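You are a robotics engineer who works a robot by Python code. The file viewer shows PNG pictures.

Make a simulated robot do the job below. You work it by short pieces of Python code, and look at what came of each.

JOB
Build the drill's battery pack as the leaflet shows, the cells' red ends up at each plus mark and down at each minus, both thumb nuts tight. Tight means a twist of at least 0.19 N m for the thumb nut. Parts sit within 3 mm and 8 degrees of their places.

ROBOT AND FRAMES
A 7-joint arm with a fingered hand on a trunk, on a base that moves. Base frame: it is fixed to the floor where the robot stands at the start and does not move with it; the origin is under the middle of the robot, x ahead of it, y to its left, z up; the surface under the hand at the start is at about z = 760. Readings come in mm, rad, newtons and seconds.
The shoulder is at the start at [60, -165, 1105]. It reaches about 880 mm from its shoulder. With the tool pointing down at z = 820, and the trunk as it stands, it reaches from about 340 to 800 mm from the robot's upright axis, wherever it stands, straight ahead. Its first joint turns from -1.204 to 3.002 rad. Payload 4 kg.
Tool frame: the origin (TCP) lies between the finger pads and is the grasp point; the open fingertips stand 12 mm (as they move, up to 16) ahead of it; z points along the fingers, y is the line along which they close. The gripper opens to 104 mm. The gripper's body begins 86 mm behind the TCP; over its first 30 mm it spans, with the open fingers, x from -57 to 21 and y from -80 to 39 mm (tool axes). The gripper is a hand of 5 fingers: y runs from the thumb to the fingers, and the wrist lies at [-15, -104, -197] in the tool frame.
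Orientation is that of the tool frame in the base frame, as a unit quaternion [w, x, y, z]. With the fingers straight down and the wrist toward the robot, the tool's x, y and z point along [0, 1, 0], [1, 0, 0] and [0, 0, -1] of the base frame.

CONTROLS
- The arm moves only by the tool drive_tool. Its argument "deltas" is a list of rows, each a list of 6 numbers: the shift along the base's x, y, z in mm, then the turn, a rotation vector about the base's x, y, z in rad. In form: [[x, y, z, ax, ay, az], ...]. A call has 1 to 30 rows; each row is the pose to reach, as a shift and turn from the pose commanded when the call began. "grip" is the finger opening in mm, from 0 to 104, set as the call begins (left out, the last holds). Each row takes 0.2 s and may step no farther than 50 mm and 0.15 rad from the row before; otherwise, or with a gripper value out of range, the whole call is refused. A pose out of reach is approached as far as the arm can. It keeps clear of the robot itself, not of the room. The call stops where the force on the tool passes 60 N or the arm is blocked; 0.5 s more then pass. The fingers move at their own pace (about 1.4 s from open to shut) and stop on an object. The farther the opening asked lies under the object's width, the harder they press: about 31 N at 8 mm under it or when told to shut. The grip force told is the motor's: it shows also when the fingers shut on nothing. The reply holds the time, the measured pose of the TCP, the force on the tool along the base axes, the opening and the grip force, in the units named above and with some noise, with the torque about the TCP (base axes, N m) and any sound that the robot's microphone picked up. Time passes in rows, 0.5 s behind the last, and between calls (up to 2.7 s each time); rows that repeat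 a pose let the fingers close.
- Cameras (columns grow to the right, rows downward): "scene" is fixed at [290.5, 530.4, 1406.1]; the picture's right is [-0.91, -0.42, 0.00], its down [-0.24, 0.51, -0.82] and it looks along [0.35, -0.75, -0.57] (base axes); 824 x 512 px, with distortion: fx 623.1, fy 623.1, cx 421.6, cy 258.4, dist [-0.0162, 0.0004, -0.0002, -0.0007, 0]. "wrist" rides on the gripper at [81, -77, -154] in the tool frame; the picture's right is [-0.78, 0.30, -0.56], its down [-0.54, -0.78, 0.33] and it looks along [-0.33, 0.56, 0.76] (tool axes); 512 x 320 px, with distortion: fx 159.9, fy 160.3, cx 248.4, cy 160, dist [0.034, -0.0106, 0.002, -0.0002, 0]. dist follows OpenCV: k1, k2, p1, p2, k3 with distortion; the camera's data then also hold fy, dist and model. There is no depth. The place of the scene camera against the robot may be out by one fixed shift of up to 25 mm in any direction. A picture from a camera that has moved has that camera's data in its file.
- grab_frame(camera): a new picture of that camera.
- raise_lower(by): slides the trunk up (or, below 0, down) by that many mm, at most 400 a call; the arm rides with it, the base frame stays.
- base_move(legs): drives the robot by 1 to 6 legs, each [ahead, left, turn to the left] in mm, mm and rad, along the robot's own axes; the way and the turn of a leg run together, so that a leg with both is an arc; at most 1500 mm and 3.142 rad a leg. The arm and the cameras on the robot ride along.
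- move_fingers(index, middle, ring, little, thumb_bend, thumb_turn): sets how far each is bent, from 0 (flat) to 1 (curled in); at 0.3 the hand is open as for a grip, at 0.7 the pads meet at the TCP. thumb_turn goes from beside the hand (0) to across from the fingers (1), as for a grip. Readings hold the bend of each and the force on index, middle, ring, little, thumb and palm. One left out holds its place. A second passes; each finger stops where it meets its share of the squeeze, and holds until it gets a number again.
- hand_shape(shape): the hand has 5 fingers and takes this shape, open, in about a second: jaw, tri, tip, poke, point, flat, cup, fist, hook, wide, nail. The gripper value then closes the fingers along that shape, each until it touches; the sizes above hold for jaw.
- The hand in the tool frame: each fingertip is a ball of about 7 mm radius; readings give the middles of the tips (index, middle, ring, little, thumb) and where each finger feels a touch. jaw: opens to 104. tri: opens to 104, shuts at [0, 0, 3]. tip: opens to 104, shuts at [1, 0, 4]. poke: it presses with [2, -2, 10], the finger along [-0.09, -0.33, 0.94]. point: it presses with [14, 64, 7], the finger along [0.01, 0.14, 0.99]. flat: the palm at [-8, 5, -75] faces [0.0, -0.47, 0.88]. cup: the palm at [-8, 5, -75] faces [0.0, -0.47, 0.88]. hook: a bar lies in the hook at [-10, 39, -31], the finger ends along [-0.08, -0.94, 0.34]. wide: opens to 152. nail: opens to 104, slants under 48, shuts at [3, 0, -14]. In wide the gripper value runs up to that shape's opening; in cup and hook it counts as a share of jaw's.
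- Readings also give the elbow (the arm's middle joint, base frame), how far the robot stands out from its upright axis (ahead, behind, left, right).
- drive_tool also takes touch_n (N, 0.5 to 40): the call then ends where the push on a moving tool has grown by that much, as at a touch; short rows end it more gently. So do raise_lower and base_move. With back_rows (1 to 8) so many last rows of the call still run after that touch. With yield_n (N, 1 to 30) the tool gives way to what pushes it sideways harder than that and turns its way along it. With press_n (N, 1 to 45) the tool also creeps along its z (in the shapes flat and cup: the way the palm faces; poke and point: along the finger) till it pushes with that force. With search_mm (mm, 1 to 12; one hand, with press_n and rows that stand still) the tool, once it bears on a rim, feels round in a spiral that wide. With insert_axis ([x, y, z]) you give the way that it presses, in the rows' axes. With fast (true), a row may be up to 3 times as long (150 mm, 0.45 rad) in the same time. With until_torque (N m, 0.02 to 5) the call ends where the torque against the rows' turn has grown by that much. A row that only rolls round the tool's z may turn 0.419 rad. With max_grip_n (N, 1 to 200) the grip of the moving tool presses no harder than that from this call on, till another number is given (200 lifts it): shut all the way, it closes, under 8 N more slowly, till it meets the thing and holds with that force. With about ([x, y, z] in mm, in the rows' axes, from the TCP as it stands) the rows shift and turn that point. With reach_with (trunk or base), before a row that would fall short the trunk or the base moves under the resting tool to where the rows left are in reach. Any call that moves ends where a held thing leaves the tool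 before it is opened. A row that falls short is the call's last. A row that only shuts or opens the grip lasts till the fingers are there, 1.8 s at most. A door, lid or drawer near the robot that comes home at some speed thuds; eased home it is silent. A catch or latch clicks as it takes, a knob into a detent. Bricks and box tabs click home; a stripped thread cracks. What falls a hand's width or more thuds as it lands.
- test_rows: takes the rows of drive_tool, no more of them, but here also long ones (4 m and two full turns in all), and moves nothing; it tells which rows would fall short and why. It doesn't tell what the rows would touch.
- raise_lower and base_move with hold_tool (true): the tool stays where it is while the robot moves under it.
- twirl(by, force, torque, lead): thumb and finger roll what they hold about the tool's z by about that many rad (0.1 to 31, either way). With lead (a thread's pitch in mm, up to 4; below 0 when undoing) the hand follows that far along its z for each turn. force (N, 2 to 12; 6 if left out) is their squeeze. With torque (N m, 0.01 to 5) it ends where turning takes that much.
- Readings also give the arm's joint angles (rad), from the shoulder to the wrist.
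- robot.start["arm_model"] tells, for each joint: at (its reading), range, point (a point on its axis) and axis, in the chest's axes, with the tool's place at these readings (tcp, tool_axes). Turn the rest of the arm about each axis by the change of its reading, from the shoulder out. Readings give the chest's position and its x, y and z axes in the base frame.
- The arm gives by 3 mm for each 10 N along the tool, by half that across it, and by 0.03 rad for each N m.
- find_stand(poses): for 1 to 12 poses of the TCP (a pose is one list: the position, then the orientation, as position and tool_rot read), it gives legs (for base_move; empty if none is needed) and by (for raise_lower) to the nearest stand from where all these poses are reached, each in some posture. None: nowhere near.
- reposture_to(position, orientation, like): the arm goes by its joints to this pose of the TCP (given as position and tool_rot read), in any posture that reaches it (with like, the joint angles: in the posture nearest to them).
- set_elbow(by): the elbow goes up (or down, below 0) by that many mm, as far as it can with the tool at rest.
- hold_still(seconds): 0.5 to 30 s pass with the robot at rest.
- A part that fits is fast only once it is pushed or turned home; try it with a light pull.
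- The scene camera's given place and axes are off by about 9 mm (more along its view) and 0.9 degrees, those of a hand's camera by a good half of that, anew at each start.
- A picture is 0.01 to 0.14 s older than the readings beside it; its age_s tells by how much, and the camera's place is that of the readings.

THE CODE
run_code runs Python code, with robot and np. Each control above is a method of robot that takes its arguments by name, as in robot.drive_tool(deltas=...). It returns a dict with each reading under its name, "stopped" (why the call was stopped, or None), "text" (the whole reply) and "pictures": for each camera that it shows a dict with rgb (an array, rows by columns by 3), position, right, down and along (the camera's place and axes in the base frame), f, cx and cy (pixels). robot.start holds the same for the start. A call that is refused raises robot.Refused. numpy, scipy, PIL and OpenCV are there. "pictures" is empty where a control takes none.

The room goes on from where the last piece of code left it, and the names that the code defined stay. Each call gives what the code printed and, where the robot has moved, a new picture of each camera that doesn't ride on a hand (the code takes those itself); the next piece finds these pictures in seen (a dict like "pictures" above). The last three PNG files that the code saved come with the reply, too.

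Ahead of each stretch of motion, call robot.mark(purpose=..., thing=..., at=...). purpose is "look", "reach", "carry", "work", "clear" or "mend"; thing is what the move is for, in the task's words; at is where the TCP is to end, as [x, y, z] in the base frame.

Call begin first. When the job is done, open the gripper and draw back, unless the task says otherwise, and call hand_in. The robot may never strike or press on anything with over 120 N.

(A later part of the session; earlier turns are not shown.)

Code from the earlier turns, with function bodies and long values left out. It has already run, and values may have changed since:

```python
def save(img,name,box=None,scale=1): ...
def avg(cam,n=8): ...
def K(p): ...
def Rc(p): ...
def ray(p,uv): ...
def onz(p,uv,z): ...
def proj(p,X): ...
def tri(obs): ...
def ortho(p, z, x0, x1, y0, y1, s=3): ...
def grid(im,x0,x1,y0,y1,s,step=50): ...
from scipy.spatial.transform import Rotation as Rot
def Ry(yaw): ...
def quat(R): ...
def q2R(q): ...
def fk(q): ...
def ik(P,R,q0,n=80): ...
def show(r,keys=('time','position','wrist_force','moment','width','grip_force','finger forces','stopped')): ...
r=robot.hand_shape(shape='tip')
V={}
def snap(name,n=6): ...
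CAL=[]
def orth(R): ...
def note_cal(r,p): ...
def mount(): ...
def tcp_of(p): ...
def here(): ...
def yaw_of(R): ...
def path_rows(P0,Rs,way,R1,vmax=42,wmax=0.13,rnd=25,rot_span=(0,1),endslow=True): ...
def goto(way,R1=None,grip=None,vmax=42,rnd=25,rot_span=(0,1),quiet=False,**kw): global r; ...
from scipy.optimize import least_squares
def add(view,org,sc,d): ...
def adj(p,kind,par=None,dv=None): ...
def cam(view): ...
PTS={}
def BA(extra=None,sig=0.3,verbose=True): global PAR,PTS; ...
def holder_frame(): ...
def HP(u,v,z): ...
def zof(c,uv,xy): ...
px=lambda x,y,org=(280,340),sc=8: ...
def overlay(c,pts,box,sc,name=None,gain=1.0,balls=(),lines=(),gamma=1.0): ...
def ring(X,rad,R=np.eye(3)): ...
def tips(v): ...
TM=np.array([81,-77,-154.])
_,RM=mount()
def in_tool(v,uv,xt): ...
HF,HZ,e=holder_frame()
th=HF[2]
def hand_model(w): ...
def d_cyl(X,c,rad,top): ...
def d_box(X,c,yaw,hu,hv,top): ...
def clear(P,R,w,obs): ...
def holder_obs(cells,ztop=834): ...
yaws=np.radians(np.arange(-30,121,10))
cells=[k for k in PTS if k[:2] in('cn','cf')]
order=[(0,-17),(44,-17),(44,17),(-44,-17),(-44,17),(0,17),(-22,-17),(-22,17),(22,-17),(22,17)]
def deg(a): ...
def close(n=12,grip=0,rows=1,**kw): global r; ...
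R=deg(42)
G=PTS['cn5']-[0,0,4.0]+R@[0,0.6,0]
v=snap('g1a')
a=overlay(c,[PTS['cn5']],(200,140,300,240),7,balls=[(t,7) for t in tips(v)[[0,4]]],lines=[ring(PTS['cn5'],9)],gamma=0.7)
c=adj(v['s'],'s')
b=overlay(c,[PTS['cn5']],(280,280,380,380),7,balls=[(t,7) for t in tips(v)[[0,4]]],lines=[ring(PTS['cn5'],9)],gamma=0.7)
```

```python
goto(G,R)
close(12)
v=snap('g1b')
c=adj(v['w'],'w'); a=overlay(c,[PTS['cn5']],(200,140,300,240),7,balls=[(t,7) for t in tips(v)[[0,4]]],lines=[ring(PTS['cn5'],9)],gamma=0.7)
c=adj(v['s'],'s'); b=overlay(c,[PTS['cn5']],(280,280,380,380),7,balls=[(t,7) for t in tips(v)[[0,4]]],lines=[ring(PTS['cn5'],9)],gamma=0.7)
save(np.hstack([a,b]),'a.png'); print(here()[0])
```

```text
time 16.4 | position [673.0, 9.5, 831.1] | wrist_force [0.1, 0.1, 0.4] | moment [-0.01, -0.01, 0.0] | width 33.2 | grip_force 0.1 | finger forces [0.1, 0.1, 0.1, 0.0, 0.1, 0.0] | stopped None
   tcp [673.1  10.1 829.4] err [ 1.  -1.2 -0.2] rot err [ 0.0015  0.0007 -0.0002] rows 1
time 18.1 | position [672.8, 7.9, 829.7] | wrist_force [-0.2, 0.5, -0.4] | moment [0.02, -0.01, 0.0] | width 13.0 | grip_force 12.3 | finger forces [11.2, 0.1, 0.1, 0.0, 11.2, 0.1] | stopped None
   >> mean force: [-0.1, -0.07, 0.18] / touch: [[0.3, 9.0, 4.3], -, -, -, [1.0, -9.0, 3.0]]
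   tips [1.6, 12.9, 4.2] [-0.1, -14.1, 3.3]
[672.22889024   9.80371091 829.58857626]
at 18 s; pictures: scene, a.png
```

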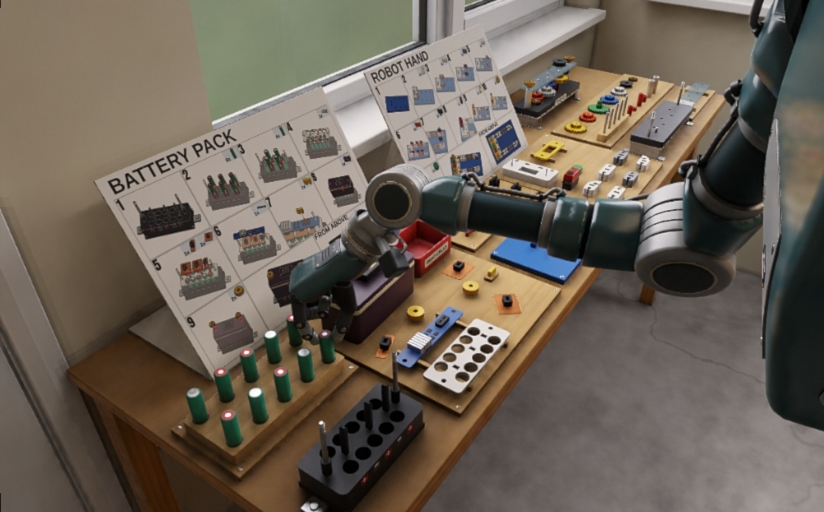

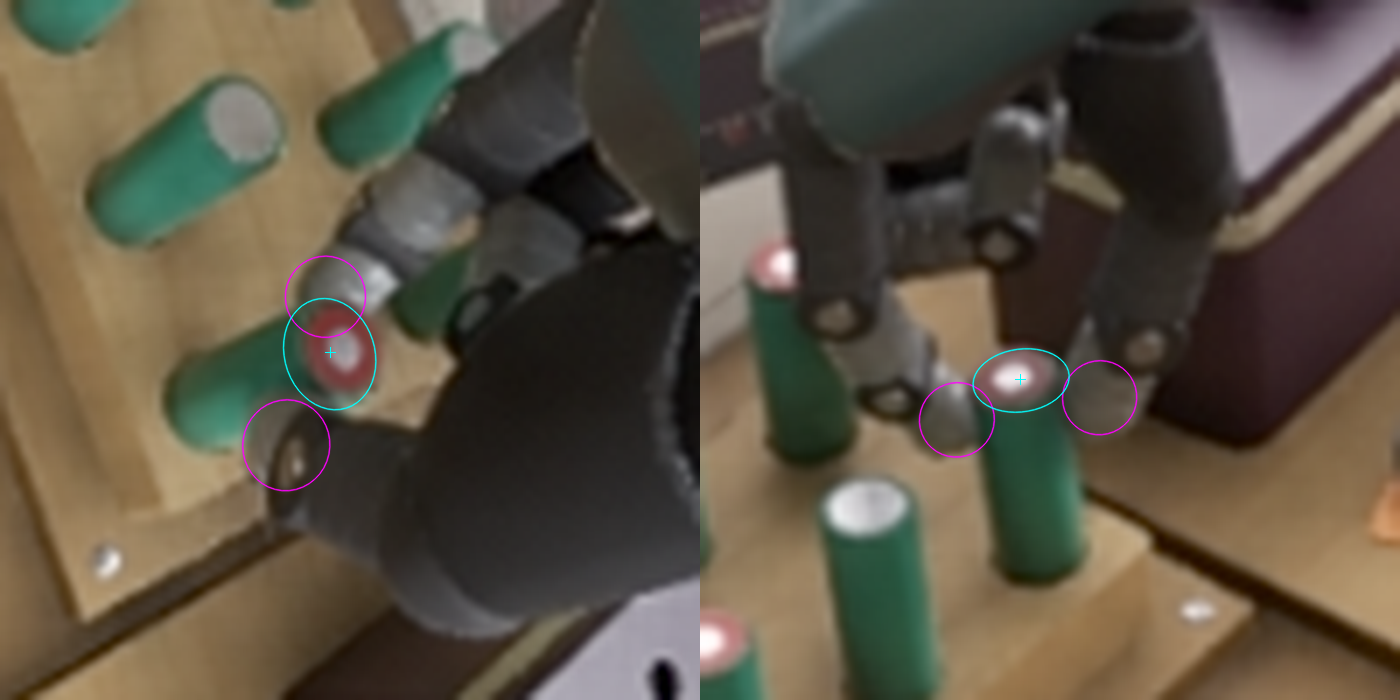

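```python
Hh=HP(0,-17,0); R=deg(25)
robot.mark(purpose='carry',thing='cell (red end up)',at=[Hh[0],Hh[1],830])
P0=here()[0]
goto([[P0[0],P0[1],915],[Hh[0],Hh[1],920],[Hh[0],Hh[1],872]],R,rnd=35,rot_span=(0.2,0.8))
v=snap('p1a'); print(r['fingertips'])
def cell_lines(top,ax,L=65): 
    z=ax/np.linalg.norm(ax); x=np.cross([0,1,0],z); x/=np.linalg.norm(x); y=np.cross(z,x); M=np.c_[x,y,z]
    return [ring(top,9,M),ring(top+z*L,9,M)]
P,R=tcp_of(v['w']); Ls=cell_lines(P+R@[0,0,-4],R[:,2])+[ring(HP(u,w,HZ),9.5) for u in(-22,0,22) for w in(-17,17)]
c=adj(v['w'],'w'); a=overlay(c,[],(185,140,285,240),7,lines=Ls,gamma=0.6)
c=adj(v['s'],'s'); b=overlay(c,[],(320,370,420,470),7,lines=Ls,gamma=0.6)
save(np.hstack([a,b]),'a.png'); save(v['w']['rgb'],'b.png',None,3)
```

```text
time 20.3 | position [546.1, 111.1, 870.8] | wrist_force [0.1, -0.1, -0.7] | moment [0.01, 0.03, 0.02] | width 12.5 | grip_force 11.9 | finger forces [11.0, 0.1, 0.0, 0.0, 11.1, 0.0] | stopped None
   >> touch: [[0.0, 8.8, 4.1], -, -, -, [0.5, -9.1, 2.7]]
   tcp [545.5 112.7 871.7] err [ 1.   0.  -0.3] rot err [ 0.0014  0.0019 -0.0062] rows 9
[[1.6, 12.9, 4.2], [-7.5, -2.0, -57.3], [-25.4, -5.4, -65.7], [-37.1, -5.5, -70.7], [-0.1, -14.1, 3.3]]
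at 20 s; pictures: scene, a.png, b.png
```

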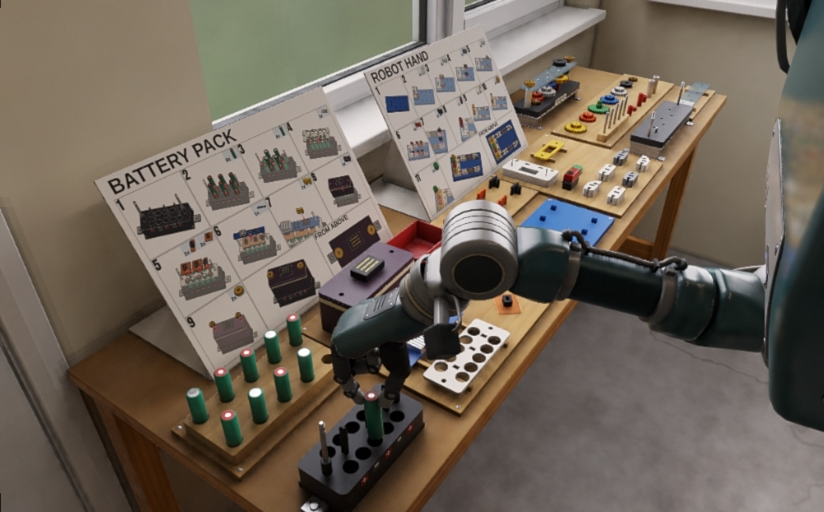

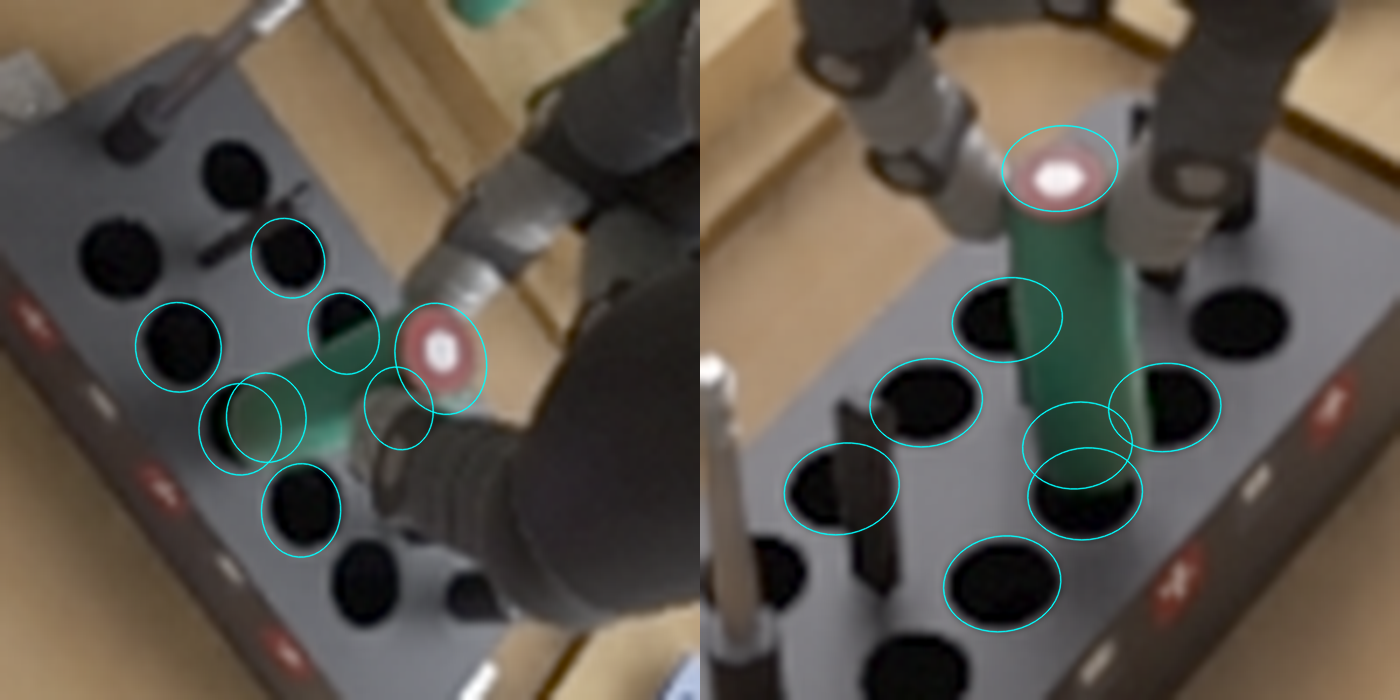

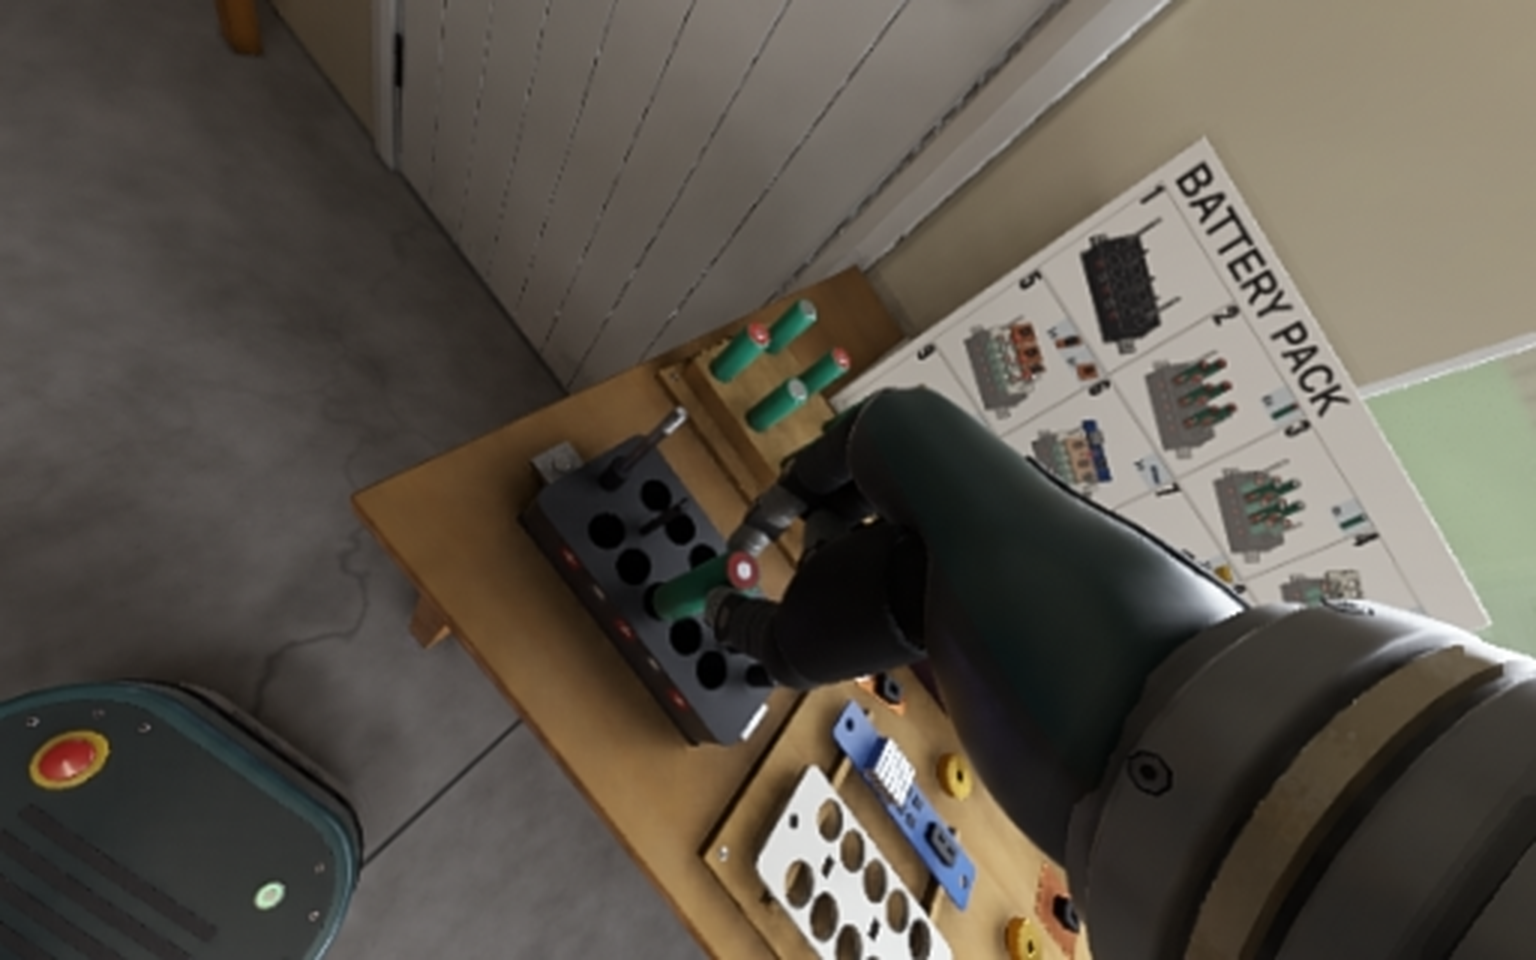

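```python
from scipy.ndimage import map_coordinates, gaussian_filter, gaussian_filter1d
def chan(c,kind):
    I=c['rgb'].astype(float); Rr,Gg,Bb=I[...,0],I[...,1],I[...,2]
    if kind=='green': return Gg-Rr
    if kind=='red': return Rr-Gg
    if kind=='blue': return Bb-Rr
    if kind=='orange': return Rr-Bb
    if kind=='yellow': return (Rr+Gg)/2-Bb
    if kind=='white': return Bb
    if kind=='dark': return -I.mean(2)
    if kind=='lum': return I.mean(2)
def edges(ch,uv,n,rng):
    s=np.arange(-rng,rng+.01,0.125); Q=uv[:,None,:]+s[None,:,None]*n[:,None,:]
    pr=map_coordinates(ch,[Q[...,1],Q[...,0]],order=3,mode='nearest',prefilter=True)
    g=-gaussian_filter1d(pr,4,axis=1,order=1,mode='nearest')*8   # falls going outward
    i=g.argmax(1); st=g.max(1); ok=(i>1)&(i<len(s)-2)&(uv[:,0]>2)&(uv[:,1]>2)&(uv[:,0]<ch.shape[1]-3)&(uv[:,1]<ch.shape[0]-3)
    return s[i],st,ok
def efit(model,x0,prior,rngs=(3,2,1.5,1.5),ret=False):
    # model(x) -> list of (cam,chanimg,X(n,3),Xout(n,3),minstrength) ; Xout lies a little outside of the edge
    x=np.array(x0,float); x0=x.copy()
    for rng in rngs:
        D=[]
        for c,ch,X,Tn,Xo,ms in model(x):
            uv=proj(c,X); t=proj(c,X+Tn*0.3)-uv; n=np.c_[t[:,1],-t[:,0]]; n/=np.linalg.norm(n,axis=1,keepdims=True)+1e-12
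            n*=np.sign(((proj(c,Xo)-uv)*n).sum(1))[:,None]
            o,st,ok=edges(ch,uv,n,rng); ok&=st>ms
            D.append((uv+o[:,None]*n,n,ok))
        def f(x):
            return np.concatenate([(((proj(m[0],m[2])-q)*n).sum(1)*ok)/0.3 for m,(q,n,ok) in zip(model(x),D)]+[(x-x0)/prior])
        o=least_squares(f,x,loss='cauchy',f_scale=1.0,x_scale=prior,max_nfev=15); x=o.x
    res=o.fun[:-len(x)]*0.3; ok=np.concatenate([d[2] for d in D])
    info=(int(ok.sum()),len(ok),round(float(np.median(np.abs(res[ok]))),2) if ok.any() else None)
    return (x,info,D) if ret else (x,info)
def circ_e(X,rad,M=np.eye(3),n=24,a0=0,a1=2*np.pi):
    t=np.linspace(a0,a1,n,endpoint=False); e=np.outer(np.cos(t),M[:,0])+np.outer(np.sin(t),M[:,1]); tn=np.outer(-np.sin(t),M[:,0])+np.outer(np.cos(t),M[:,1])
    return X+rad*e,tn,X+(rad+1)*e
def cat(L): return [np.concatenate(z) for z in zip(*L)]
def shifted(c,d):
    q=dict(c); q['position']=c['position']+d[:3]
    if len(d)>3: q['right'],q['down'],q['along']=(Rot.from_rotvec(d[3:6]).as_matrix()@Rc(c)).T
    return q
HOLES=[(u,w) for u in(-44,-22,0,22,44) for w in(-17,17)]
def fit_holes(c,holes):
    ch=chan(c,'dark')
    m=lambda x:[(c,ch,*cat([circ_e(HP(u,w,HZ)+[x[0],x[1],0],x[2]) for u,w in holes]),4)]
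    return efit(m,[0,0,9.3],np.array([3,3,1.]))
def cell_edges(c,top,bot,rad=9,lo=0.35):
    ax=bot-top; L=np.linalg.norm(ax); z=ax/L; d=c['position']-bot; d=d-z*(d@z); D=np.linalg.norm(d); d/=D; s=np.cross(z,d); a=np.arccos(rad/D)
    out=[]
    for sg in(1,-1):
        e=np.cos(a)*d+sg*np.sin(a)*s; t=np.linspace(lo,0.95,14)[:,None]
        out.append((top+t*ax+rad*e,np.tile(z,(14,1)),top+t*ax+(rad+1)*e))
    X,Tn,Xo=circ_e(bot,rad,np.c_[d,s,z],12,-a*0.8,a*0.9); out.append((X,Tn,X+z))
    return cat(out)
def fit_cell(cw,cs,P,R,red=True):
    chs=[(c,chan(c,'green'),chan(c,'red')) for c in (cw,cs) if c is not None]
    def geo(x):
        top=P+R@np.array([x[0],x[1],x[4]]); ax=R@np.array([x[2]-x[0],x[3]-x[1],65]); return top,top+ax/np.linalg.norm(ax)*65
    def m(x):
        top,bot=geo(x); out=[]
        for c,g,rd in chs:
            out.append((c,g,*cell_edges(c,top,bot,x[5]),3))
            out.append((c,rd,*circ_e(top,x[6] if red else x[6]+0.5,n=20),5))
        return out
    x,info=efit(m,[0,0,0,-1,-3.5,9,7.5],np.array([2,2,6,6,2,0.3,1]),(4,3,2,1.5,1.5))
    return geo(x)+(x,info)
v=V['p1a']; cw=adj(v['w'],'w'); cs=adj(v['s'],'s'); P,R=tcp_of(v['w'])
free=[h for h in HOLES if h not in [(0,-17)]]
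dw,i=fit_holes(cw,free); print('wrist holes',dw,i)
ds,i=fit_holes(cam('S'),HOLES); print('scene holes',ds,i)
cw2=shifted(cw,-np.r_[dw[:2],0]); cs2=shifted(cs,-np.r_[ds[:2],0]); P2=P-np.r_[dw[:2],0]
top,bot,x,i=fit_cell(cw2,cs2,P2,R); print(np.round(x,2),i,'bot-hole',np.round(bot-HP(0,-17,HZ),2),'top',np.round(top-HP(0,-17,HZ),2))
for cc in [(cw2,None),(None,cs2)]:
    t_,b_,x_,i=fit_cell(*cc,P2,R); print(np.round(x_,2),i,np.round(b_-HP(0,-17,HZ),2))
Ls=cell_lines(top,bot-top)+[ring(HP(u,w,HZ),9.3) for u in(-22,0,22) for w in(-17,17)]
save(np.hstack([overlay(cw2,[],(185,140,285,240),7,lines=Ls,gamma=0.6),overlay(cs2,[],(320,370,420,470),7,lines=Ls,gamma=0.6)]),'a.png')
```

```text
wrist holes [ 1.62637807 -0.21960432  9.15045741] (168, 216, 0.12)
scene holes [-0.02292856  0.07850362  9.09332167] (215, 240, 0.12)
[ 0.5   1.18 -2.23 -0.77 -3.15  9.14  7.08] (104, 120, 0.15) bot-hole [-0.93 -2.02 11.03] top [ 0.35  1.04 75.94]
[ 0.52  1.03 -1.72 -0.99 -3.57  8.9   7.08] (52, 60, 0.12) [-1.28 -1.58 11.43]
[ 1.33  1.06 -2.95 -0.81 -3.16  9.35  7.17] (54, 60, 0.14) [-0.78 -2.72 11.11]
at 20 s; pictures: a.png
```

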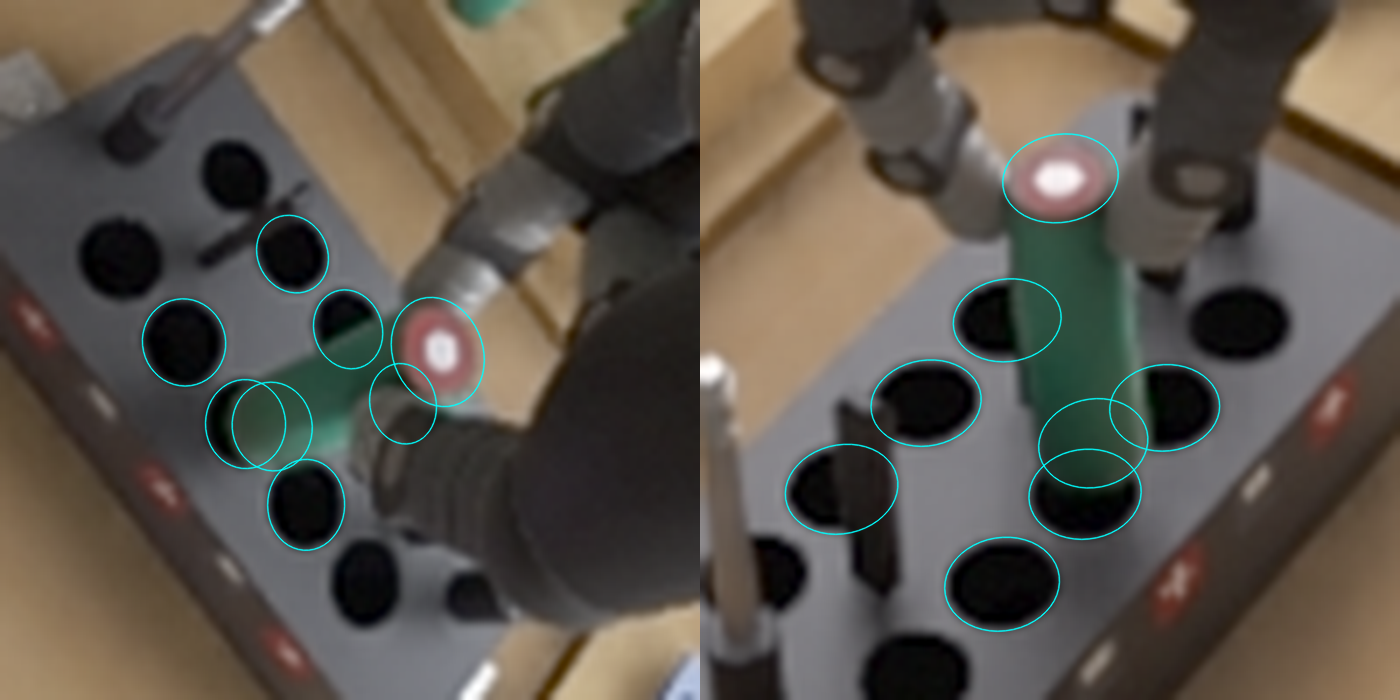

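```python
def align_rows(P,top,bot,Hh,zs):
    ax=(bot-top)/np.linalg.norm(bot-top); rv=np.cross(ax,[0,0,-1.]); Q=Rot.from_rotvec(rv).as_matrix()
    base=np.array([Hh[0],Hh[1],0])-Q@(bot-P)-P
    return [list(base+[0,0,z])+list(rv) for z in zs]
rows=align_rows(P2,top,bot,HP(0,-17,HZ),[HZ+7,HZ+4,HZ+1,HZ-3,HZ-8,HZ-13,HZ-18,HZ-23,HZ-28,HZ-32,HZ-35])
print(np.round(rows[0],3))
r=robot.drive_tool(deltas=rows,touch_n=4); show(r)
v=snap('p1b'); cw=adj(v['w'],'w'); cs=adj(v['s'],'s'); P,R=tcp_of(v['w']); print(P)
Ls=[ring(HP(u,w,HZ),9.3) for u in(-22,0,22) for w in(-17,17)]
save(np.hstack([overlay(cw,[],(185,140,285,240),7,lines=Ls,gamma=0.6),overlay(cs,[],(320,370,420,470),7,lines=Ls,gamma=0.6)]),'a.png')
```

```text
[-0.288 -0.887 -3.997  0.047 -0.02   0.   ]
time 21.9 | position [545.9, 111.5, 860.5] | wrist_force [-0.6, -0.2, -0.6] | moment [-0.01, 0.02, 0.01] | width 12.6 | grip_force 12.2 | finger forces [11.4, 0.0, 0.0, 0.1, 11.5, 0.1] | stopped stopped in row 6: the force on the tool changed by as much as was asked; the commanded pose now lies on the row's line, as far along as the tool got
   >> touch: [[0.4, 7.4, 3.4], -, -, -, [-0.5, -8.6, 2.7]] / stopped in row 6: the force on the tool changed by as much as was asked; the commanded pose now lies on the row's line, as far along as the tool got
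[544.88728259 111.93842969 861.69936267]
at 22 s; pictures: scene, a.png
```

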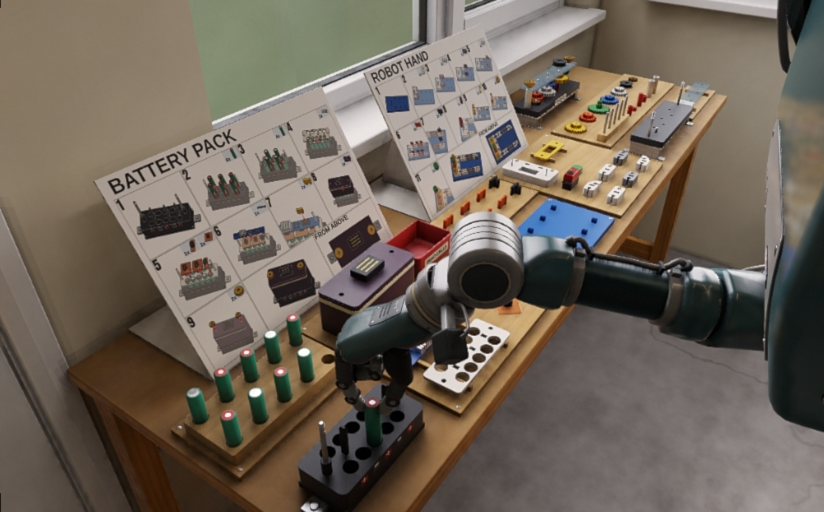

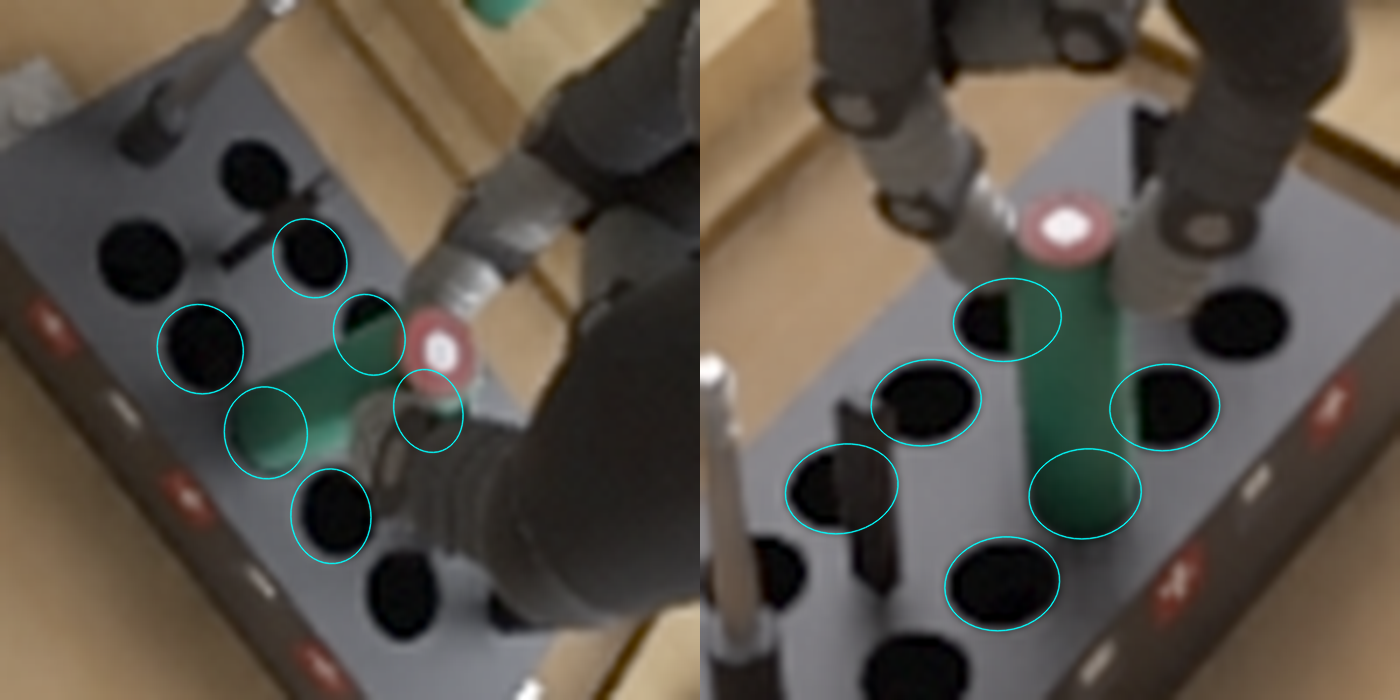

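```python
def look_cell(name,hole,filled,red=True,pic=True):
    v=snap(name,4); cw=adj(v['w'],'w'); cs=adj(v['s'],'s'); P,R=tcp_of(v['w'])
    free=[h for h in HOLES if h not in list(filled)+[hole]]
    dw,i=fit_holes(cw,free); print('wrist holes',np.round(dw,2),i)
    cw2=shifted(cw,-np.r_[dw[:2],0]); P2=P-np.r_[dw[:2],0]
    top,bot,x,i=fit_cell(cw2,cs,P2,R,red); Hh=HP(*hole,HZ); print('cell',np.round(x,2),i,'bot-hole',np.round(bot-Hh,2),'top-hole',np.round(top-Hh,2))
    if pic:
        Ls=cell_lines(top,bot-top)+[ring(HP(u,w,HZ),9.3) for u,w in free+[hole]]; q=proj(cs,(top+bot)/2)[0].astype(int)
        save(np.hstack([overlay(cw2,[],(185,140,285,240),7,lines=Ls,gamma=0.6),overlay(cs,[],(q[0]-50,q[1]-50,q[0]+50,q[1]+50),7,lines=Ls,gamma=0.6)]),'a.png')
    return P2,R,top,bot
P2,R,top,bot=look_cell('p1b',(0,-17),[])
for c in CAL: print(np.round(c[0]-(c[2]-c[3]@RM.T@TM),1), np.round(Rot.from_matrix(c[1].T@c[3]@RM.T).as_rotvec(),4))
```

```text
wrist holes [ 1.66 -0.74  9.23] (167, 216, 0.13)
cell [-0.2   1.55 -3.23 -0.73 -1.79  8.92  7.13] (105, 120, 0.14) bot-hole [ 0.16 -0.2  -0.41] top-hole [ 0.21  0.18 64.58]
[ 1.7 -2.3 -0.7] [ 0.0001  0.0006 -0.0007]
[ 2.2 -3.5 -0.3] [0.0012 0.001  0.0005]
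[-0.7 -1.9 -0.8] [-0.0002  0.0003 -0.0018]
[ 0.4 -1.9  0.2] [-0.0011 -0.0019  0.002 ]
[ 0.6 -1.6  0.5] [-0.0013 -0.0003 -0.004 ]
[-0.1 -0.6  1.7] [ 0.0006 -0.0011 -0.0012]
[ 0.6 -1.6 -0.9] [-0.0013  0.0014 -0.0011]
at 22 s; pictures: a.png
```

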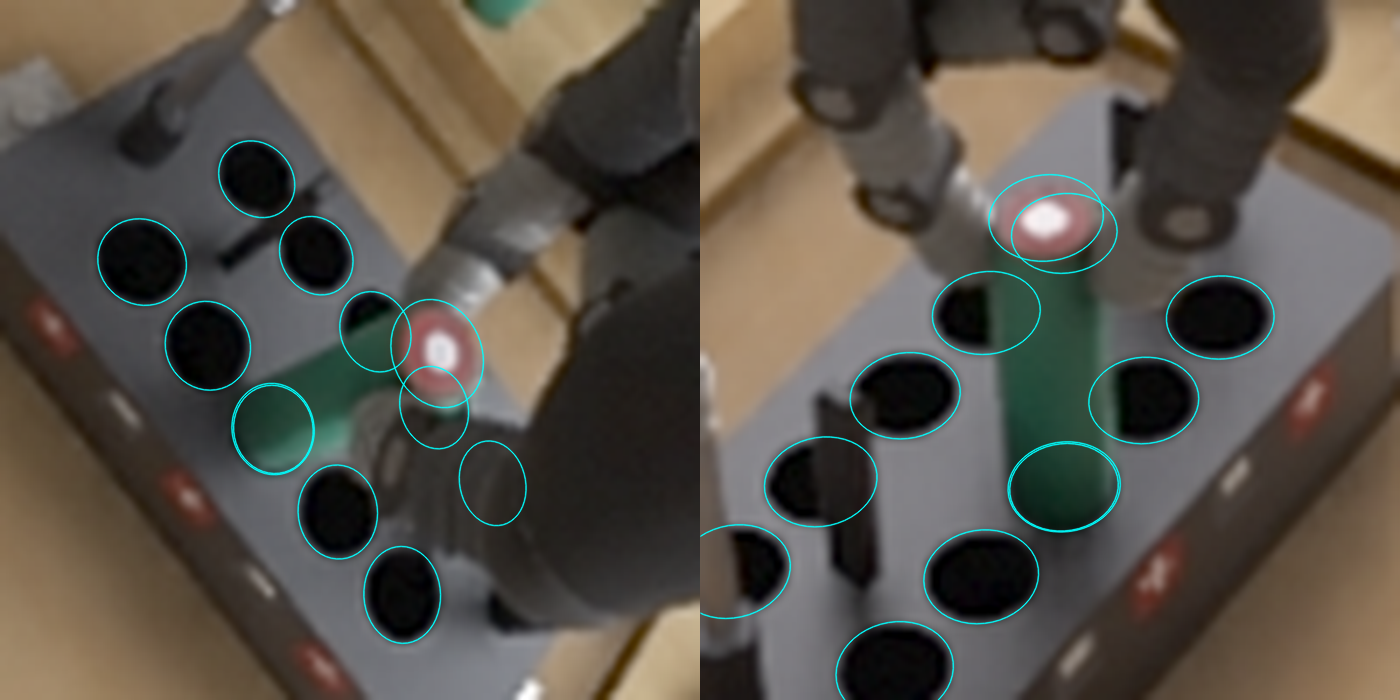

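```python
r=robot.drive_tool(deltas=[[0,0,0,0,0,0]]*2,press_n=6,search_mm=2.5,insert_axis=[0,0,-1]); show(r)
v=snap('p1c',4); cw=adj(v['w'],'w'); cs=adj(v['s'],'s'); P,R=tcp_of(v['w']); print(P)
save(np.hstack([overlay(cw,[],(185,140,285,240),7,gamma=0.6),overlay(cs,[],(320,370,420,470),7,gamma=0.6)]),'a.png')
```

```text
time 41.0 | position [545.4, 109.7, 830.8] | wrist_force [-0.7, 0.1, 4.6] | moment [0.01, 0.02, 0.0] | width 12.6 | grip_force 12.1 | finger forces [11.6, 0.0, 0.0, 0.0, 12.4, 0.0] | stopped None
   >> mean force: [-0.27, -0.83, 3.0] / touch: [[1.0, 8.7, 4.1], -, -, -, [2.0, -9.2, 3.0]] / the tool went since the first touch: [1.0, -0.7, -0.3]
[546.95154876 110.93446743 831.38737562]
at 41 s; pictures: scene, a.png
```

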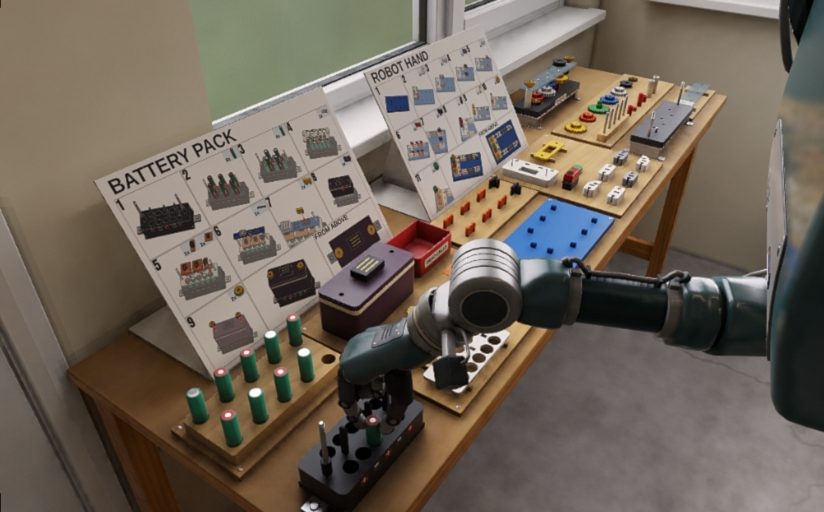

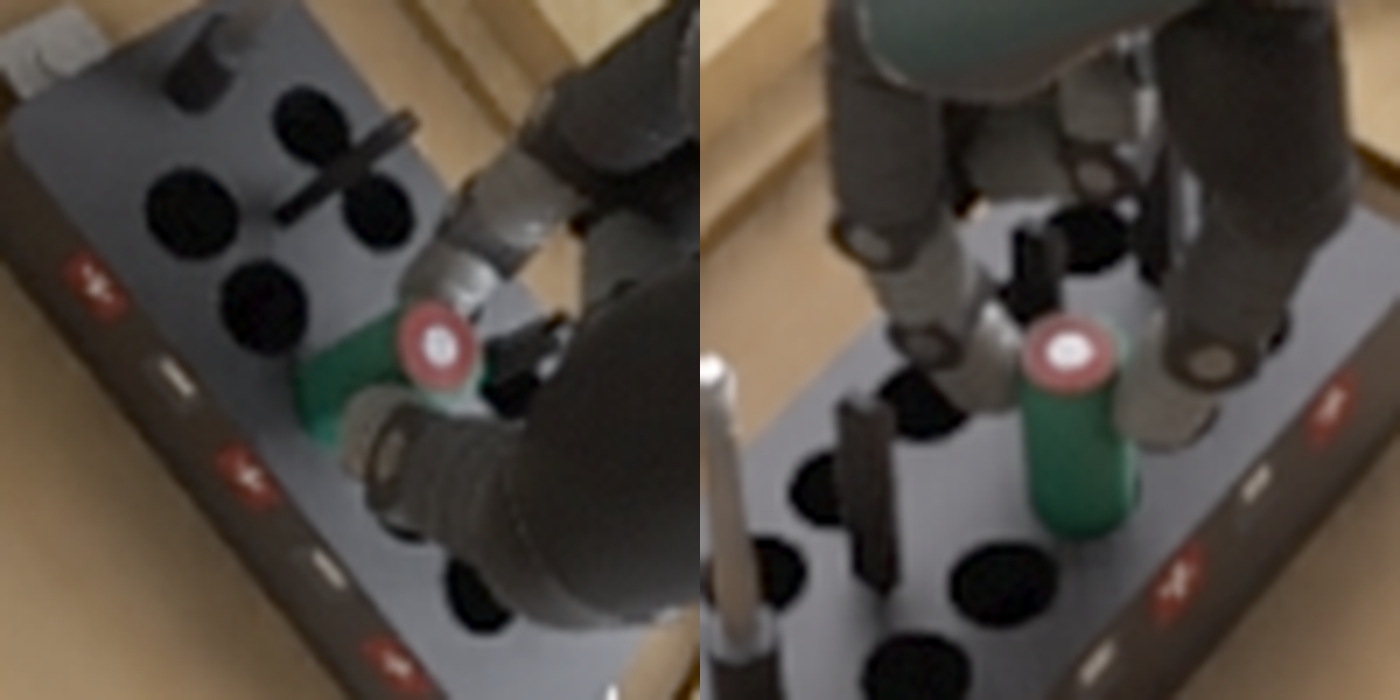

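```python
def release_goto(way,R1,grip,pre=1,**kw):
    global r
    P0,Rs=here(); kw.setdefault('rnd',30)
    rows=path_rows(P0,Rs,way,R1,**kw)
    rows=[[0]*6]*pre+rows.tolist()
    r=robot.drive_tool(deltas=rows,grip=grip); show(r)
    P,R=here(); print('   tcp',np.round(P,1),'err',np.round(P-np.array(way[-1]),1),'rot err',np.round(Rot.from_matrix(R@R1.T).as_rotvec(),4),'rows',len(rows))
FILLED=[(0,-17)]
P0=here()[0]; k='cn3'; A=PTS[k]+[0,0,22]
robot.mark(purpose='reach',thing='cell (red end up)',at=(PTS[k]-[0,0,4]).tolist())
release_goto([[P0[0],P0[1],895],[A[0],A[1],890],A],deg(42),26,rot_span=(0.25,0.9))
def look_rack(name,k,red=True):
    v=snap(name,4); cw=adj(v['w'],'w'); P,R=tcp_of(v['w']); g=chan(cw,'green'); rd=chan(cw,'red'); T=PTS[k]
    def m(x):
        top=T+[x[0],x[1],0]; X,Tn,Xo=cell_edges(cw,top,top-[0,0,40],9,0.15)
        return [(cw,g,X[:28],Tn[:28],Xo[:28],3),(cw,rd,*circ_e(top,x[2],n=24),5)]
    x,i=efit(m,[0,0,7.1 if red else 7.8],np.array([3,3,.5]),(3,2,1.5)); print('rack cell seen off by',np.round(x,2),i)
    top=T+[x[0],x[1],0]
    return top,overlay(cw,[top],(185,140,285,240),7,lines=[ring(top,9)],gamma=0.7)
top,a=look_rack('g2a',k)
v=V['g2a']; cs=adj(v['s'],'s')
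save(np.hstack([a,overlay(cs,[HP(0,-17,834)],(320,370,420,470),7,lines=[ring(HP(0,-17,834),9)],gamma=0.7)]),'a.png')
```

```text
time 44.7 | position [681.6, 93.3, 852.9] | wrist_force [0.0, 0.0, -0.1] | moment [-0.02, 0.01, -0.03] | width 23.7 | grip_force 0.1 | finger forces [0.0, 0.0, 0.0, 0.0, 0.0, 0.0] | stopped None
   tcp [681.9  95.5 853. ] err [-3.   1.8 -2.6] rot err [-0.0035  0.0051  0.0026] rows 8
rack cell seen off by [1.05 1.08 7.14] (52, 52, 0.15)
at 45 s; pictures: scene, a.png
```

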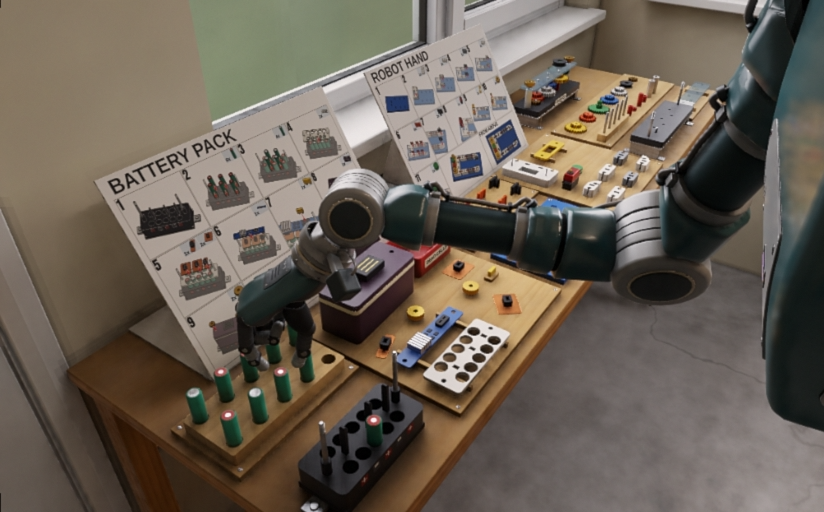

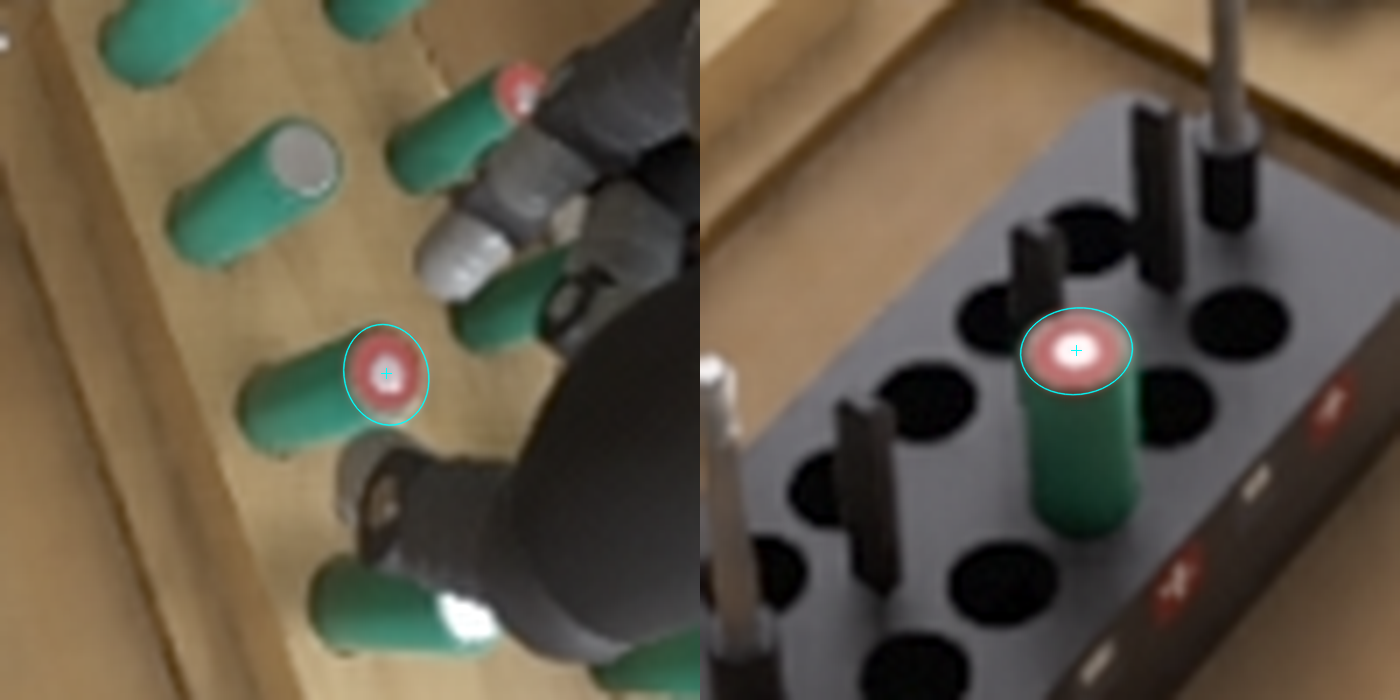

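```python
def pick_cell(top,yawd):
    R=deg(yawd); G=top-[0,0,4.0]-R@[0.3,0.8,0]
    goto([G+[0,0,12],G],R,grip=30,vmax=15,rnd=5)
    close(12)
def carry_cell(hole,yawd,thing,via=None,zc=922):
    Hh=HP(*hole,0); P0=here()[0]
    robot.mark(purpose='carry',thing=thing,at=[Hh[0],Hh[1],832.])
    goto([[P0[0],P0[1],zc]]+(via or [])+[[Hh[0],Hh[1],zc],[Hh[0],Hh[1],871]],deg(yawd),rnd=28,rot_span=(0.1,0.7))
pick_cell(top,42)
# clearance along the planned way
def path_clear(way,R1,obs,w=18,held=True,**kw):
    P0,Rs=here(); rows=path_rows(P0,Rs,way,R1,**kw); rows=np.r_[np.zeros((1,6)),rows]; out=[]
    for a,b in zip(rows[:-1],rows[1:]):
        m=99
        for t in (0.25,0.5,0.75,1):
            d=a+(b-a)*t; P=P0+d[:3]; R=Rot.from_rotvec(d[3:]).as_matrix()@Rs; m=min(m,clear(P,R,w,obs))
            if held:
                X=P+np.outer(np.linspace(-4,61,8),R[:,2]); m=min(m,min((f(X)-9).min() for f in obs))
        out.append(round(m,1))
    return out
Hh=HP(44,17,0); P0=here()[0]
print(path_clear([[P0[0],P0[1],922],[Hh[0],Hh[1],922],[Hh[0],Hh[1],871]],deg(90),holder_obs(FILLED),rnd=28,rot_span=(0.1,0.7)))
carry_cell((44,17),90,'cell (red end up)')
P2,R,top,bot=look_cell('p2a',(44,17),FILLED)
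```

```text
time 45.5 | position [685.1, 92.1, 828.3] | wrist_force [-0.4, -0.3, 0.2] | moment [-0.01, -0.01, 0.01] | width 27.5 | grip_force 0.0 | finger forces [0.1, 0.0, 0.0, 0.1, 0.0, 0.1] | stopped None
   tcp [684.8  92.5 828.1] err [-0.7 -1.5 -1.5] rot err [ 0.0009 -0.0006  0.0007] rows 2
time 46.8 | position [685.2, 92.1, 828.5] | wrist_force [0.5, -0.2, 0.5] | moment [-0.01, 0.0, 0.0] | width 11.7 | grip_force 11.6 | finger forces [11.0, 0.1, 0.0, 0.0, 10.7, 0.0] | stopped None
   >> mean force: [0.42, -0.07, -0.09] / touch: [[1.0, 7.4, 4.1], -, -, -, [0.9, -10.1, 3.1]]
   tips [1.2, 11.0, 4.6] [-0.5, -14.2, 3.4]
[np.float64(87.2), np.float64(90.5), np.float64(94.1), 99, 99, np.float64(97.9), np.float64(78.1), np.float64(58.6), np.float64(40.8), np.float64(22.3), np.float64(5.7), np.float64(3.0), np.float64(3.0), np.float64(3.0)]
time 50.1 | position [572.3, 60.9, 870.7] | wrist_force [-0.2, 0.2, -0.5] | moment [0.04, 0.03, 0.03] | width 11.6 | grip_force 11.8 | finger forces [11.3, 0.1, 0.0, 0.1, 11.2, 0.0] | stopped None
   >> touch: [[1.0, 8.5, 3.7], -, -, -, [0.5, -10.1, 2.7]]
   tcp [571.3  63.2 872.2] err [ 0.4 -0.5  1.2] rot err [ 0.001  -0.0007 -0.0054] rows 14
wrist holes [0.07 1.27 9.27] (170, 192, 0.13)
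cell [ 0.25  1.14 -0.02 -1.93 -4.33  8.74  7.22] (99, 120, 0.19) bot-hole [ 0.04 -3.59 12.68] top-hole [ 0.24 -0.59 77.61]
at 50 s; pictures: scene, a.png
```

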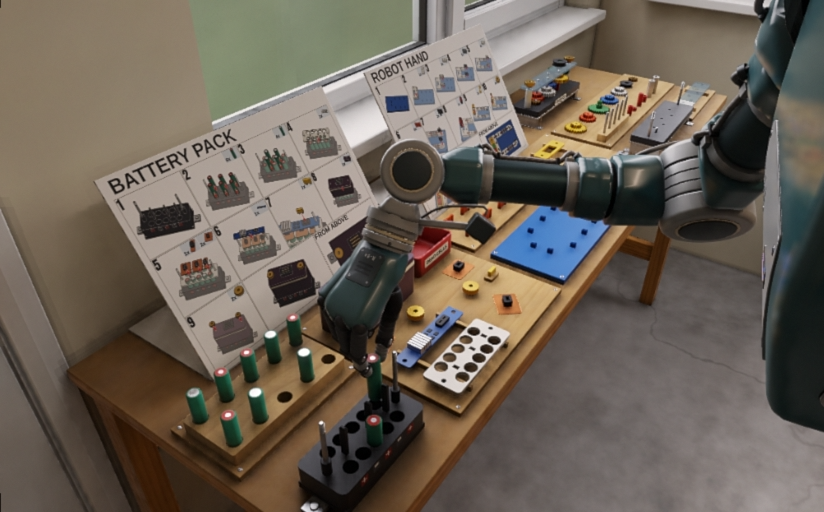

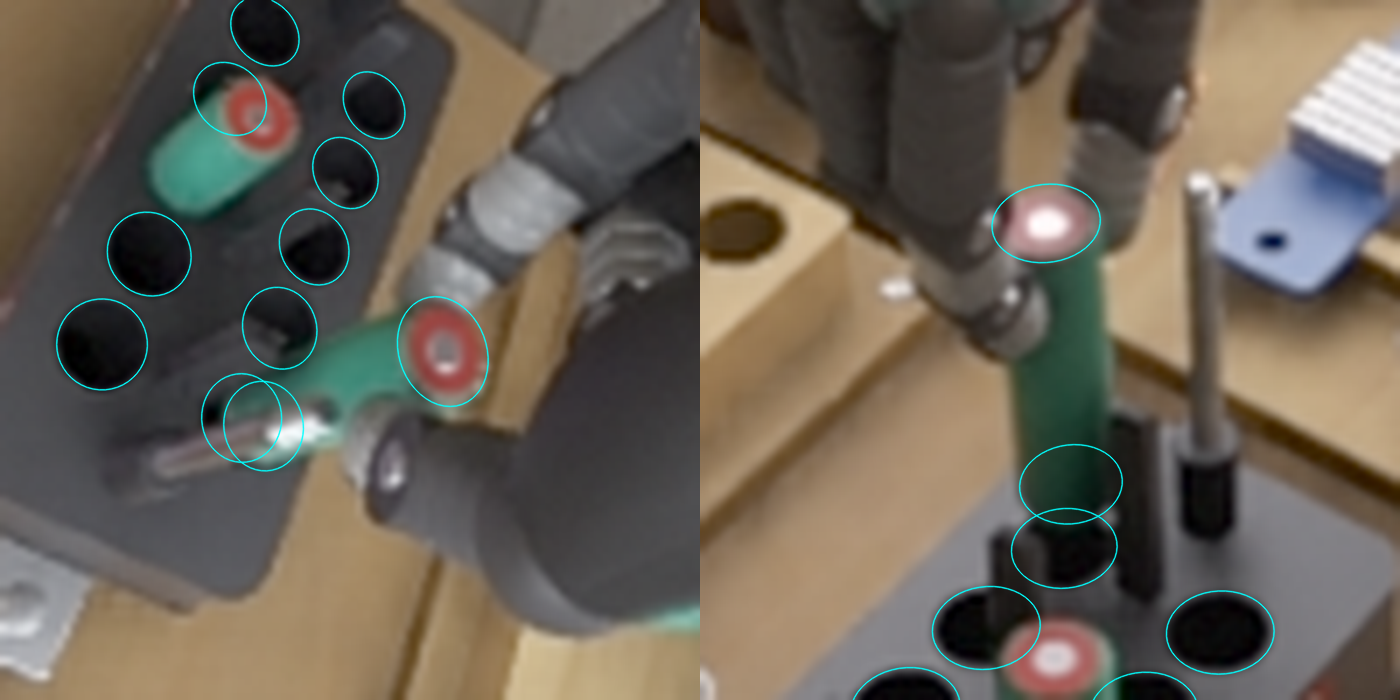

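```python
def insert_cell(P2,top,bot,hole,depth=29,tn=8):
    global r
    zs=[HZ+7,HZ+4,HZ+2,HZ-1,HZ-4]+list(np.linspace(HZ-4,HZ-depth,int(np.ceil((depth-4)/5))+1)[1:])
    r=robot.drive_tool(deltas=align_rows(P2,top,bot,HP(*hole,HZ),zs),touch_n=tn); show(r); print('   tcp',np.round(here()[0],1))
insert_cell(P2,top,bot,(44,17),28)
v=snap('p2b',3); cw=adj(v['w'],'w'); cs=adj(v['s'],'s')
save(np.hstack([overlay(cw,[],(185,140,285,240),7,gamma=0.6),overlay(cs,[],(325,330,425,430),7,gamma=0.6)]),'a.png')
```

```text
time 52.0 | position [572.7, 62.9, 858.8] | wrist_force [-1.4, -0.8, 2.7] | moment [-0.04, 0.06, -0.02] | width 11.8 | grip_force 11.9 | finger forces [11.2, 0.1, 0.0, 0.0, 12.0, 0.0] | stopped stopped in row 7: the force on the tool changed by as much as was asked; the commanded pose now lies on the row's line, as far along as the tool got
   >> touch: [[1.9, 8.8, 4.1], -, -, -, [2.4, -10.1, 1.8]] / stopped in row 7: the force on the tool changed by as much as was asked; the commanded pose now lies on the row's line, as far along as the tool got
   tcp [572.9  65.5 857.9]
at 52 s; pictures: scene, a.png
```

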